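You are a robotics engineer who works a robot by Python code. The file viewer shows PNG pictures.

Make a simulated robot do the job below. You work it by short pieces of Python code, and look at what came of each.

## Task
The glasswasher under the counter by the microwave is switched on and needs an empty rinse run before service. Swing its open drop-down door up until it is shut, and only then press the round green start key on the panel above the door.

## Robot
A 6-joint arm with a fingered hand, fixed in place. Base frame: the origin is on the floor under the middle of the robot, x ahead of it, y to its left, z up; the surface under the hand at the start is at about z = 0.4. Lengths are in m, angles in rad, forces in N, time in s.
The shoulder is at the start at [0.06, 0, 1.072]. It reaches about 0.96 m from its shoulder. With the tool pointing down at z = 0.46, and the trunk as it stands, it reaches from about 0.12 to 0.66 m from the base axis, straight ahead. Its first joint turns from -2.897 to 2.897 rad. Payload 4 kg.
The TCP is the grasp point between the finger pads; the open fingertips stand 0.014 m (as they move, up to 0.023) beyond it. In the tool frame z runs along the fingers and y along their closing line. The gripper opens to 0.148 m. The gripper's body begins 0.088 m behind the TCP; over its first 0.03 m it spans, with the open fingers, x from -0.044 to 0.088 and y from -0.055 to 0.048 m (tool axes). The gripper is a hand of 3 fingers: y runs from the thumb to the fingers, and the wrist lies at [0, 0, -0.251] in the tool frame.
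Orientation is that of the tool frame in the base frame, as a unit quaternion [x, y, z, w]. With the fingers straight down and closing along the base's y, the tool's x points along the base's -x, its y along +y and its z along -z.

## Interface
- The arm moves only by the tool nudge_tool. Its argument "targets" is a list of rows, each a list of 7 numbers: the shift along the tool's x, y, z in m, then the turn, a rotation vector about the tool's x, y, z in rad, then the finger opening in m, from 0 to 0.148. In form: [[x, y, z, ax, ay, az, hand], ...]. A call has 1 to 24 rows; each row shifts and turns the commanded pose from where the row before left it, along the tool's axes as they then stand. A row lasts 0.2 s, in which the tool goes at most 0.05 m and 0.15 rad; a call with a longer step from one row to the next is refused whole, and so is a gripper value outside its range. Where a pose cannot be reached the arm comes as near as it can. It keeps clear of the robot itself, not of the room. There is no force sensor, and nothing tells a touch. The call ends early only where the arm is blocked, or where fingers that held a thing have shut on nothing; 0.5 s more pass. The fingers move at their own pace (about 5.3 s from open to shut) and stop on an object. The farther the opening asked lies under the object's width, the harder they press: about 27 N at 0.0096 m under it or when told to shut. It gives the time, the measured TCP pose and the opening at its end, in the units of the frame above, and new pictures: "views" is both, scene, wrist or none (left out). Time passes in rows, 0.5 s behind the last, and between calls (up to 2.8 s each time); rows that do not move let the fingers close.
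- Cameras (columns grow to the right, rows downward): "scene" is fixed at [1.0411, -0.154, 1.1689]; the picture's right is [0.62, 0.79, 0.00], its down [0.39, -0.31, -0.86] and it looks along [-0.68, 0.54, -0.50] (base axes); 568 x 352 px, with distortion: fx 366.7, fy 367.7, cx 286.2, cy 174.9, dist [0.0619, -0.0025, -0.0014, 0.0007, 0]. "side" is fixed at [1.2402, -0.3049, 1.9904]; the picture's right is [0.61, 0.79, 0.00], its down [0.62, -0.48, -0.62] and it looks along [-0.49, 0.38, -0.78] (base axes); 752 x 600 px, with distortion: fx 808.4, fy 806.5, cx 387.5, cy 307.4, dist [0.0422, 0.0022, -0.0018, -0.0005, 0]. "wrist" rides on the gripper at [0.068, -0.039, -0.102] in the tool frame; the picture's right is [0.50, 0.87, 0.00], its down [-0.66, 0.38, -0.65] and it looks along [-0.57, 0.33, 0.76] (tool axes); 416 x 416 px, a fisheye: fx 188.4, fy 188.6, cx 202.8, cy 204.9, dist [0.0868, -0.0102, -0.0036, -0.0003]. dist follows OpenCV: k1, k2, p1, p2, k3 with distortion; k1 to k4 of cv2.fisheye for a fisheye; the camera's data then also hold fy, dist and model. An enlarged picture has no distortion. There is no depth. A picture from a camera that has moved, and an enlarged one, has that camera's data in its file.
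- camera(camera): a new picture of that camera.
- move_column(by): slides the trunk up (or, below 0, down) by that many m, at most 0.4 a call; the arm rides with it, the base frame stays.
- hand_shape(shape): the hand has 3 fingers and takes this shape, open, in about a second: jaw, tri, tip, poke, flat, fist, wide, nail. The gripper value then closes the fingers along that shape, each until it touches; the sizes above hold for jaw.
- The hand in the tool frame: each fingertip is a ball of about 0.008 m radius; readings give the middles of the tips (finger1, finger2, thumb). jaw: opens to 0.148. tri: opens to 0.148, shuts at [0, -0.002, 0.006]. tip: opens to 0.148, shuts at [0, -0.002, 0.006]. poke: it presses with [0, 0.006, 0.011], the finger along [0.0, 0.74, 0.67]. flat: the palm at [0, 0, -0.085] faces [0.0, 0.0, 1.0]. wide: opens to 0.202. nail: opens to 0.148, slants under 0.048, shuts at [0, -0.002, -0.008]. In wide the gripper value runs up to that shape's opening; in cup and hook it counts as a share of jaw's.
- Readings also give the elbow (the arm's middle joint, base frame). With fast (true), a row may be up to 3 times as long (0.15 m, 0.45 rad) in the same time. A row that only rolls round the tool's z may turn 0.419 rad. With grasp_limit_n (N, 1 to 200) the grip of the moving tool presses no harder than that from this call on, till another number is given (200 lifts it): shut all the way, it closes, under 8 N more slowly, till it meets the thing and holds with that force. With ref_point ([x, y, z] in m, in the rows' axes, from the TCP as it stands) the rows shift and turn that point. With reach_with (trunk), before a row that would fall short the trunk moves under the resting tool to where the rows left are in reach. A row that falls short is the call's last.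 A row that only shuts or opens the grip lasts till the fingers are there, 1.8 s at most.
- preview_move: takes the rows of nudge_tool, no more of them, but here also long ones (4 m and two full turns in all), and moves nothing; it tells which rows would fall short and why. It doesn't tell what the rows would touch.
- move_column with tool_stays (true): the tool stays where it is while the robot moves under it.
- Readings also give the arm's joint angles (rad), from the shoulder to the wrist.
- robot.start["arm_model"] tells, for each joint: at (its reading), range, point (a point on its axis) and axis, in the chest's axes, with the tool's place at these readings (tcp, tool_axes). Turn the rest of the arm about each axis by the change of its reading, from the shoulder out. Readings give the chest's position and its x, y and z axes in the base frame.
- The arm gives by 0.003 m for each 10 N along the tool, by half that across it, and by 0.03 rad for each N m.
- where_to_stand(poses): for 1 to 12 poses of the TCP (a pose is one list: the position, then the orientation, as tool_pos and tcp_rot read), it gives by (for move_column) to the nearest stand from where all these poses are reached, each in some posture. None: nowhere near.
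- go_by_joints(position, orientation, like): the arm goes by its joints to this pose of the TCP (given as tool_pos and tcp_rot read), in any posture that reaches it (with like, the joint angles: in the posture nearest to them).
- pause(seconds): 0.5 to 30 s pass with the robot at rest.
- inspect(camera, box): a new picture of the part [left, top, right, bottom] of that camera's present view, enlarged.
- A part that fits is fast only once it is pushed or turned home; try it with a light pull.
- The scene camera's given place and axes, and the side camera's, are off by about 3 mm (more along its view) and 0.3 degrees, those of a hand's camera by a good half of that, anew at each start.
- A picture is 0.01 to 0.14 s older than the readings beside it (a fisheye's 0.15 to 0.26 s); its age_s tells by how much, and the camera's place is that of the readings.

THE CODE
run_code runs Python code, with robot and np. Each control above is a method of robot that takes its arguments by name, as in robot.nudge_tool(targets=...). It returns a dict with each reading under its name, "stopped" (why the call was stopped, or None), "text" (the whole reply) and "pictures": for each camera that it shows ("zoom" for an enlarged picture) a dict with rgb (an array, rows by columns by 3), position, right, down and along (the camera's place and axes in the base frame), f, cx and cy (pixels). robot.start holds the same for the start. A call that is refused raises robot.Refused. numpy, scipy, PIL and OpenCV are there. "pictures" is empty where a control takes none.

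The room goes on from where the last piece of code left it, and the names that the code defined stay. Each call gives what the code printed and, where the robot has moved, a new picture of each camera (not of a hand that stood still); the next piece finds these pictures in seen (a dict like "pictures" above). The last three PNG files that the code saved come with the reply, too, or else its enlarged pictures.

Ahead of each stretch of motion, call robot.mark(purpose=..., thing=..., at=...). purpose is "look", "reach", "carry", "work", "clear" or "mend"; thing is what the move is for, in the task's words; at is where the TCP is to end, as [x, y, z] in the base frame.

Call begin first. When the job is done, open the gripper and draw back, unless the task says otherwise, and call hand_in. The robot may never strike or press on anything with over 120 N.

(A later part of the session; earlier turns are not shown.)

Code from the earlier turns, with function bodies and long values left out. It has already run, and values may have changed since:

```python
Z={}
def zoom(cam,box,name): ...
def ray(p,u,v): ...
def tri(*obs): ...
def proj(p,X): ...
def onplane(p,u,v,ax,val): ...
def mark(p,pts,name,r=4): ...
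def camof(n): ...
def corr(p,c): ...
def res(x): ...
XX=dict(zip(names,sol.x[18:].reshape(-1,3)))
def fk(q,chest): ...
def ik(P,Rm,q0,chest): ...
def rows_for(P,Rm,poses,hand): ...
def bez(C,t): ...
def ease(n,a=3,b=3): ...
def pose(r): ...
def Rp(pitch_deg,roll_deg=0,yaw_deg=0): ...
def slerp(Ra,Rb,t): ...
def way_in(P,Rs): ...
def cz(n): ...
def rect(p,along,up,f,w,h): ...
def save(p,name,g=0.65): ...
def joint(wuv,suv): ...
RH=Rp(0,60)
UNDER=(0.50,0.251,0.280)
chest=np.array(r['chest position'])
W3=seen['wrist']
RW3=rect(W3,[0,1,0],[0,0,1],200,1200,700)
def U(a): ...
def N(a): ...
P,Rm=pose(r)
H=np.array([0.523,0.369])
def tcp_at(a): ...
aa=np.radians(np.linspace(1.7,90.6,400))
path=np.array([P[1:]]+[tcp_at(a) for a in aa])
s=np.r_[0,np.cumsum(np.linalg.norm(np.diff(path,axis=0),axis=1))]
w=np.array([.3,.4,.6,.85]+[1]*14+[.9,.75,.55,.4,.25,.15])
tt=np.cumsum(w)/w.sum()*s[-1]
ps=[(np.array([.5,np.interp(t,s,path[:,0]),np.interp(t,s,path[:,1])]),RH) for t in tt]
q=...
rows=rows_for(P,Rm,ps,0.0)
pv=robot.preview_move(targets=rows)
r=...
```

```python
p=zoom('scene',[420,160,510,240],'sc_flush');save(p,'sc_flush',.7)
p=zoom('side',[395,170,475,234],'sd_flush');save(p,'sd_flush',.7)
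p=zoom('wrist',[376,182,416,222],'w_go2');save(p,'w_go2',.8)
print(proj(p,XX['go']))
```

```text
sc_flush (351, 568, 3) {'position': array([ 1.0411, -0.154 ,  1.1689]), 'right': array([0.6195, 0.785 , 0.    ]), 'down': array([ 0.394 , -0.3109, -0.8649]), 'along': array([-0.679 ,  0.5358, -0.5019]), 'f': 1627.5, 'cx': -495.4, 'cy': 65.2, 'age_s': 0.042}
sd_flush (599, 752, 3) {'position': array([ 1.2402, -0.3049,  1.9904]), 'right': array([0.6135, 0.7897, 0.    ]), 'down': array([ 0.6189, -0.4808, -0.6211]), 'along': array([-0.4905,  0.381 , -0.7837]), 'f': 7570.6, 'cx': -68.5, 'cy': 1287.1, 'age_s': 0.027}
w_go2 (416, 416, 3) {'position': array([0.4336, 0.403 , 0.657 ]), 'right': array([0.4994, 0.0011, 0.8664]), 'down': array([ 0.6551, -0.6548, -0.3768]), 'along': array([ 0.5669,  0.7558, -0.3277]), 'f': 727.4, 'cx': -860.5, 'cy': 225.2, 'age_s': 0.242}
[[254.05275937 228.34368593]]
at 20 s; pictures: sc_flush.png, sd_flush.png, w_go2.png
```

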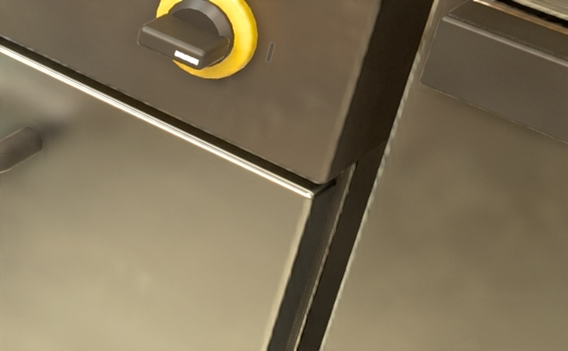

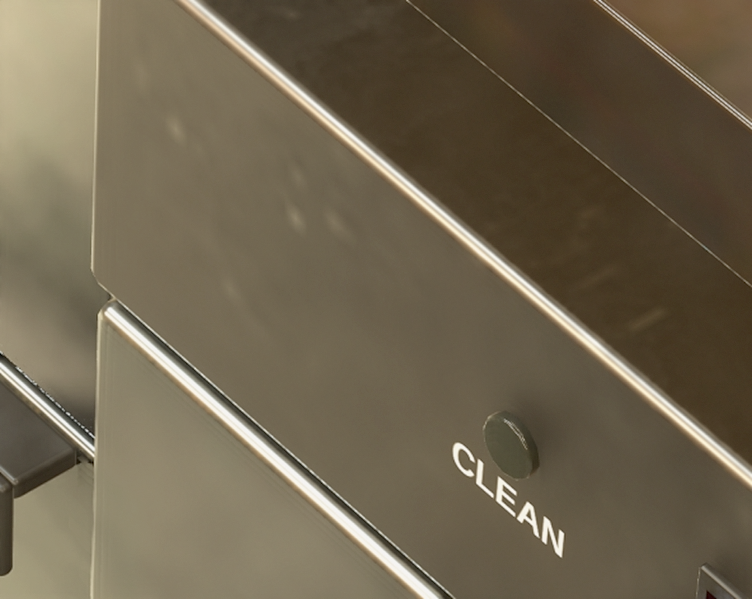

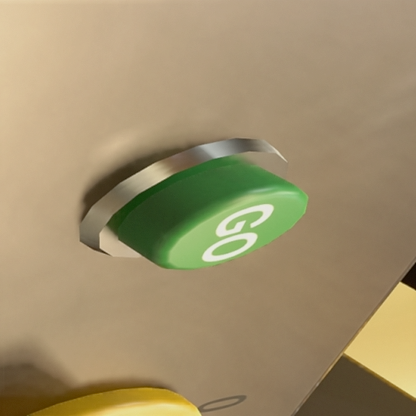

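```python
print(tri((cz('sd_go'),336,329),(cz('sc_go'),257,191),(cz('w_go'),189,191),(Z['w_go2'],238,234)))
print(robot.preview_move(targets=[[0,0,0,0,0,0,0]])['text'])
P,Rm=pose(r);print(np.array(r['fingertips'])@Rm.T+P)
print('knob',tri((cz('sd_panel'),490,472),(cz('sc_panel'),371,227)))
g=cz('sd_go');print('key rim',onplane(g,289,298,1,.507),onplane(g,378,395,1,.507),'bezel',onplane(g,395,292,2,.796))
PREKEY=(0.620,0.468,0.795)
def to_key(P): return [(bez([P,(0.51,0.40,0.63),(0.62,0.40,0.795),PREKEY],t),RH) for t in ease(13,3,3)]
q=r['joint angles']
for p,rr in to_key(P):
    q,e=ik(p,rr,q,chest)
    cl=min(np.linalg.norm(p[1:]+o-np.array([0.484,0.70])) for o in([.007,.008],[.007,-.004],[-.007,-.011],[-.007,.022],[-.022,.03],[-.038,.0375],[-.05,.0375]))-.016
    print(p.round(3),q.round(2),round(e,4),'clear',round(cl,3),fk(q,chest)[2][3].round(2))
```

```text
(array([0.6203, 0.5087, 0.7957]), [0.0008, 0.0007, 0.0004, 0.0013])
every row is in reach
fingertips at the last pose, as now bent (base frame): [[0.499, 0.516, 0.623], [0.504, 0.516, 0.615], [0.494, 0.516, 0.615]]
[[0.50046177 0.51120822 0.6234013 ]
 [0.50512881 0.51078543 0.61535829]
 [0.49490688 0.51051059 0.61543911]]
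knob (array([0.7042, 0.4884, 0.7977]), [0.0003, 0.0003])
key rim [0.6125 0.507  0.7973] [0.6304 0.507  0.7939] bezel [0.6198 0.5199 0.796 ]
[0.502 0.499 0.62 ] [-0.51  1.14  0.    1.68  1.55  1.69 -2.32] 0.0 clear 0.033 [0.38 0.18 0.9 ]
[0.505 0.483 0.624] [-0.48  1.12  0.    1.7   1.51  1.71 -2.33] 0.0 clear 0.035 [0.39 0.17 0.91]
[0.513 0.462 0.635] [-0.44  1.09  0.    1.73  1.46  1.72 -2.33] 0.0 clear 0.036 [0.39 0.15 0.92]
[0.525 0.444 0.653] [-0.4   1.06  0.    1.73  1.42  1.72 -2.29] 0.0 clear 0.035 [0.39 0.14 0.93]
[0.539 0.431 0.675] [-0.36  1.02  0.    1.71  1.38  1.72 -2.23] 0.0 clear 0.033 [0.39 0.12 0.95]
[0.556 0.424 0.699] [-0.34  0.98  0.    1.68  1.36  1.7  -2.15] 0.0 clear 0.038 [0.39 0.11 0.96]
[0.572 0.421 0.723] [-0.32  0.96  0.    1.62  1.34  1.68 -2.07] 0.0 clear 0.043 [0.38 0.11 0.97]
[0.588 0.423 0.747] [-0.32  0.94  0.    1.56  1.33  1.65 -1.97] 0.0 clear 0.053 [0.38 0.1  0.97]
[0.601 0.429 0.767] [-0.32  0.93  0.    1.49  1.33  1.63 -1.89] 0.0 clear 0.063 [0.38 0.1  0.98]
[0.612 0.44  0.783] [-0.33  0.93  0.    1.43  1.34  1.6  -1.81] 0.0 clear 0.071 [0.38 0.11 0.98]
[0.618 0.454 0.792] [-0.35  0.94  0.    1.37  1.35  1.56 -1.75] 0.0 clear 0.073 [0.38 0.11 0.97]
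[0.62  0.464 0.795] [-0.37  0.94  0.    1.35  1.36  1.54 -1.73] 0.0 clear 0.072 [0.38 0.12 0.97]
[0.62  0.468 0.795] [-0.37  0.95  0.    1.34  1.37  1.54 -1.72] 0.0 clear 0.071 [0.38 0.12 0.97]
at 20 s; pictures: scene, wrist, side
```

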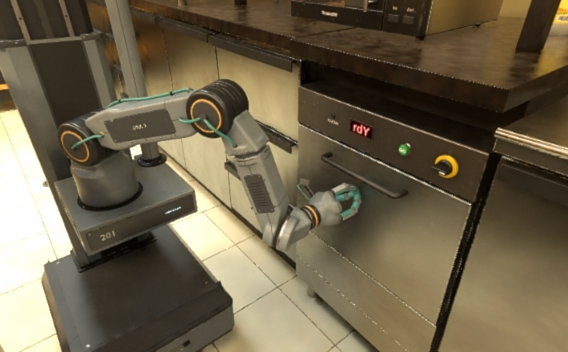

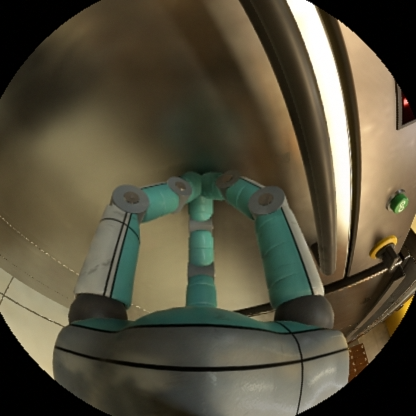

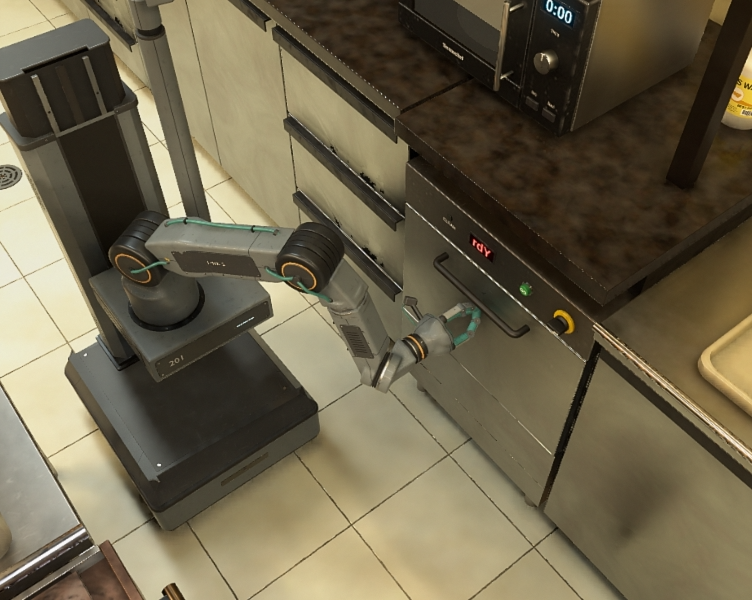

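```python
Pc=np.array([0.4997,0.511,0.618])
rows=rows_for(Pc,RH,to_key(Pc),0.0)
pv=robot.preview_move(targets=rows);print(pv['text'])
if pv['text'].startswith('every row'):
    robot.mark(purpose='reach',thing='round green start key',at=list(PREKEY))
    r=robot.nudge_tool(targets=rows);print(r['text'])
    p=zoom('wrist',[140,100,270,230],'w_key');mark(p,[[0.6203,0.5085,0.7957]],'w_key');print(proj(p,[[0.6203,0.5085,0.7957]]))
    p=zoom('scene',[420,160,510,240],'sc_flush2');save(p,'sc_flush2',.7)
```

```text
rows 13 max step 0.0302 0.0
every row is in reach
fingertips at the last pose, as now bent (base frame): [[0.619, 0.473, 0.8], [0.623, 0.473, 0.792], [0.613, 0.473, 0.792]]
clock: 24.3
tool_pos: [0.62, 0.4679, 0.7968]
tcp_rot: [0.352, 0.614, 0.613, -0.352]
grip_width: 0.0024
shape: jaw
fingertips: [[0.0063, 0.0021, 0.0044], [-0.0066, 0.0021, 0.0045], [0.0002, -0.0091, 0.0064]]
joint angles: [-0.37, 0.939, 0.0, 1.344, 1.368, 1.538, -1.726]
elbow: [0.3723, 0.1233, 0.9732]
joints allow a turn about the tool's z of: [4.712, -1.222]
trunk travel left (down, up): [-0.203, 0.387]
chest position: [0.0001, 0.0011, 0.7713]
chest axes: [[1.0, 0.0, -0.0008], [0.0, 1.0, -0.001], [0.0008, 0.001, 1.0]]
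w_key (416, 416, 3) {'position': array([0.5514, 0.3651, 0.8354]), 'right': array([ 4.966e-01, -7.000e-04,  8.680e-01]), 'down': array([ 0.6563, -0.6542, -0.3761]), 'along': array([ 0.568 ,  0.7564, -0.3244]), 'f': 536.9, 'cx': 200.3, 'cy': 338.9, 'age_s': 0.243}
[[199.14832648 226.28182588]]
sc_flush2 (351, 568, 3) {'position': array([ 1.0411, -0.154 ,  1.1689]), 'right': array([0.6195, 0.785 , 0.    ]), 'down': array([ 0.394 , -0.3109, -0.8649]), 'along': array([-0.679 ,  0.5358, -0.5019]), 'f': 1627.5, 'cx': -495.4, 'cy': 65.2, 'age_s': 0.043}
at 24 s; pictures: scene, wrist, side, w_key.png, sc_flush2.png
```

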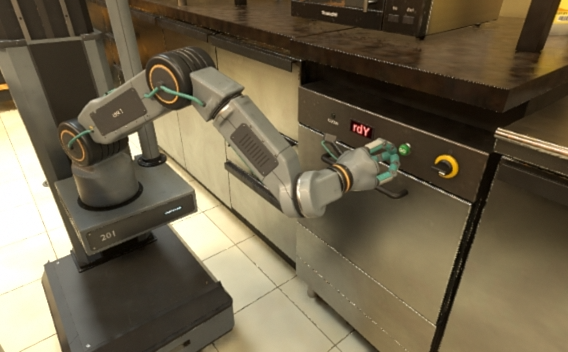

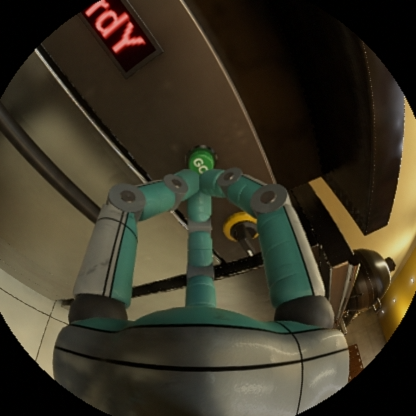

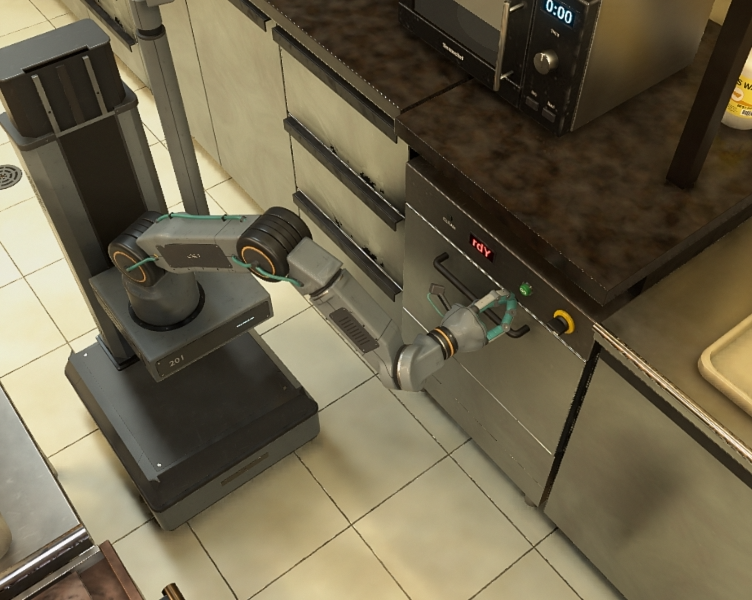

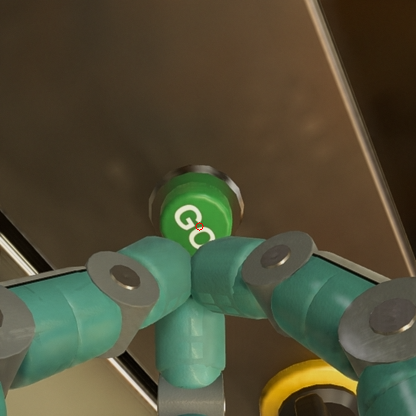

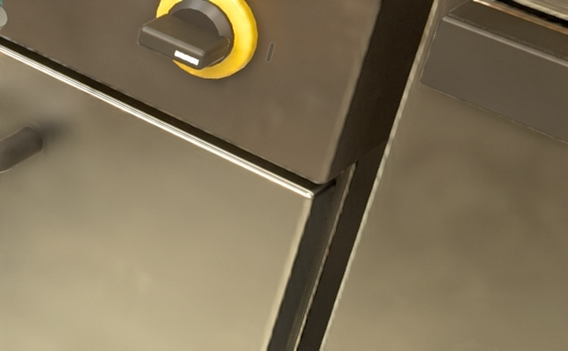

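```python
P,Rm=pose(r)
ys=[0.476,0.485,0.492,0.497,0.501,0.502,0.502,0.495,0.482]
ps=[(np.array([0.6208,y,0.7962]),RH) for y in ys]
rows=rows_for(P,RH,ps,0.0)
robot.mark(purpose='work',thing='round green start key',at=[0.6208,0.502,0.7962])
r=robot.nudge_tool(targets=rows);print(r['text'])
p=zoom('scene',[290,70,500,220],'sc_panel2')
```

```text
rows 9 max step 0.013 0.0
clock: 26.7
tool_pos: [0.6186, 0.4831, 0.7939]
tcp_rot: [0.352, 0.614, 0.613, -0.352]
grip_width: 0.0001
shape: jaw
fingertips: [[0.0047, 0.0031, 0.0057], [-0.0059, 0.0015, 0.0057], [0.0001, -0.0074, 0.0061]]
joint angles: [-0.393, 0.953, 0.0, 1.316, 1.391, 1.513, -1.707]
elbow: [0.3752, 0.13, 0.9679]
joints allow a turn about the tool's z of: [4.712, -1.222]
trunk travel left (down, up): [-0.203, 0.387]
chest position: [0.0001, 0.0012, 0.7713]
chest axes: [[1.0, 0.0002, -0.0008], [-0.0002, 1.0, -0.001], [0.0008, 0.001, 1.0]]
sc_panel2 (351, 568, 3) {'position': array([ 1.0411, -0.154 ,  1.1689]), 'right': array([0.6195, 0.785 , 0.    ]), 'down': array([ 0.394 , -0.3109, -0.8649]), 'along': array([-0.679 ,  0.5358, -0.5019]), 'f': 864.4, 'cx': 32.8, 'cy': 244.9, 'age_s': 0.021}
at 27 s; pictures: scene, wrist, side, sc_panel2.png
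```

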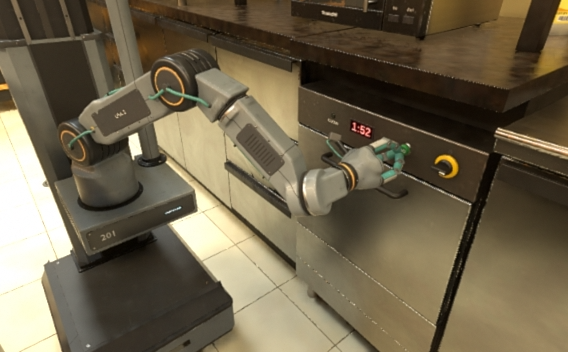

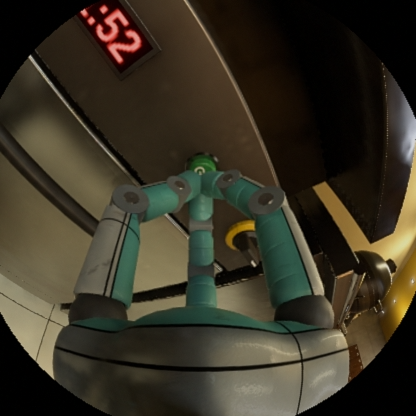

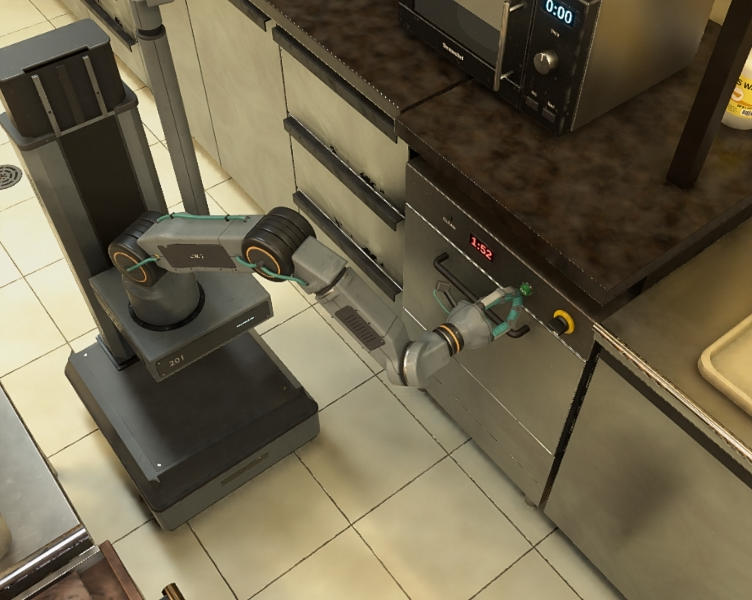

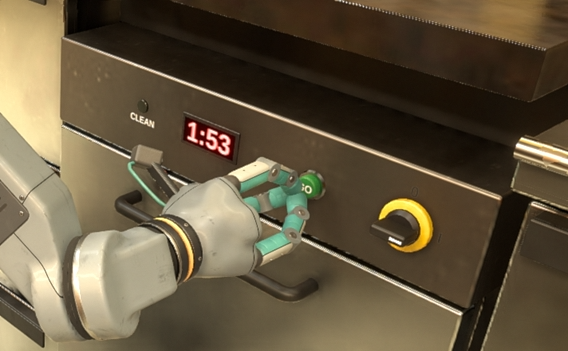

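```python
P,Rm=pose(r)
END=np.array([0.60,0.30,0.80])
rows=rows_for(P,RH,[(P+(END-P)*t,RH) for t in ease(14,2,4)],0.148)
rows[0][6]=0.0
pv=robot.preview_move(targets=rows);print(pv['text'])
if pv['text'].startswith('every row'):
    robot.mark(purpose='clear',thing='round green start key',at=END.tolist())
    r=robot.nudge_tool(targets=rows);print(r['text'])
```

```text
rows 14 max step 0.0162 0.0
every row is in reach
fingertips at the last pose, as now bent (base frame): [[0.601, 0.305, 0.808], [0.607, 0.305, 0.796], [0.594, 0.305, 0.797]]
clock: 32.4
tool_pos: [0.6013, 0.2977, 0.8]
tcp_rot: [0.353, 0.613, 0.613, -0.352]
grip_width: 0.147
shape: jaw
fingertips: [[0.0712, 0.0409, 0.0057], [-0.0711, 0.0415, 0.0061], [0.0003, -0.0819, 0.0058]]
joint angles: [-0.087, 0.813, 0.0, 1.62, 1.059, 1.833, -1.969]
elbow: [0.3693, 0.0257, 1.0132]
joints allow a turn about the tool's z of: [4.887, -1.047]
trunk travel left (down, up): [-0.203, 0.387]
chest position: [0.0001, 0.0008, 0.7713]
chest axes: [[1.0, 0.0, -0.0008], [0.0, 1.0, -0.0006], [0.0008, 0.0006, 1.0]]
at 32 s; pictures: scene, wrist, side
```

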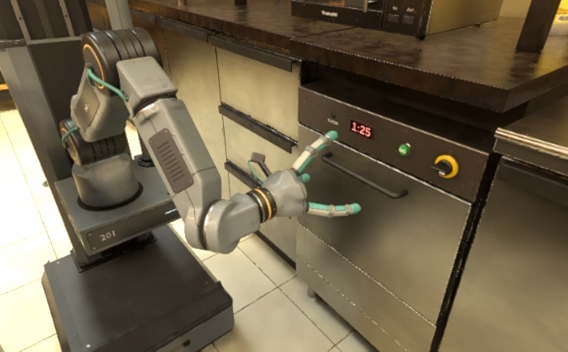

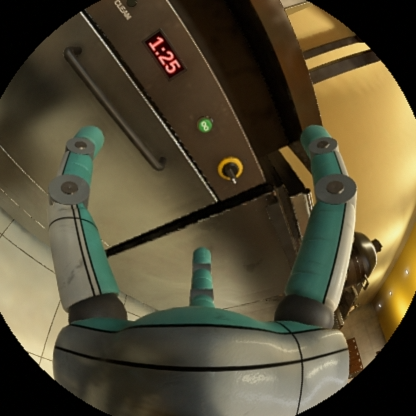

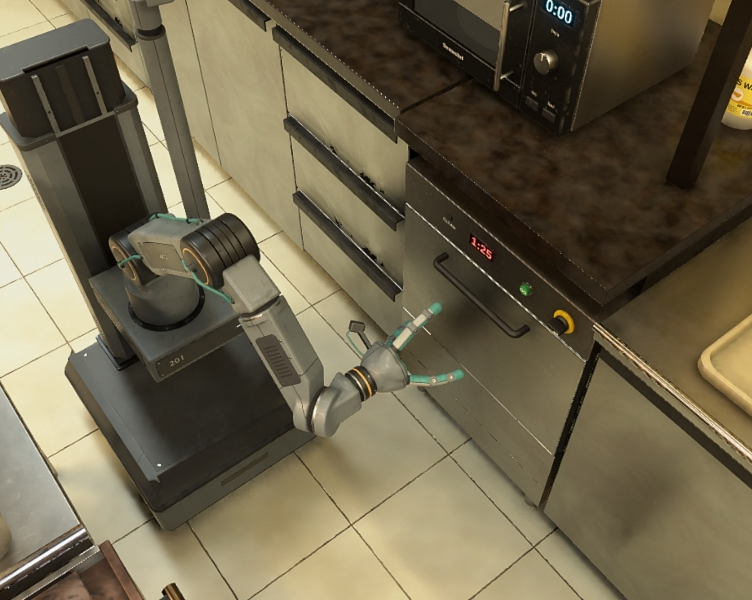

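Request:
hand_in()

```text
Handed in.
```

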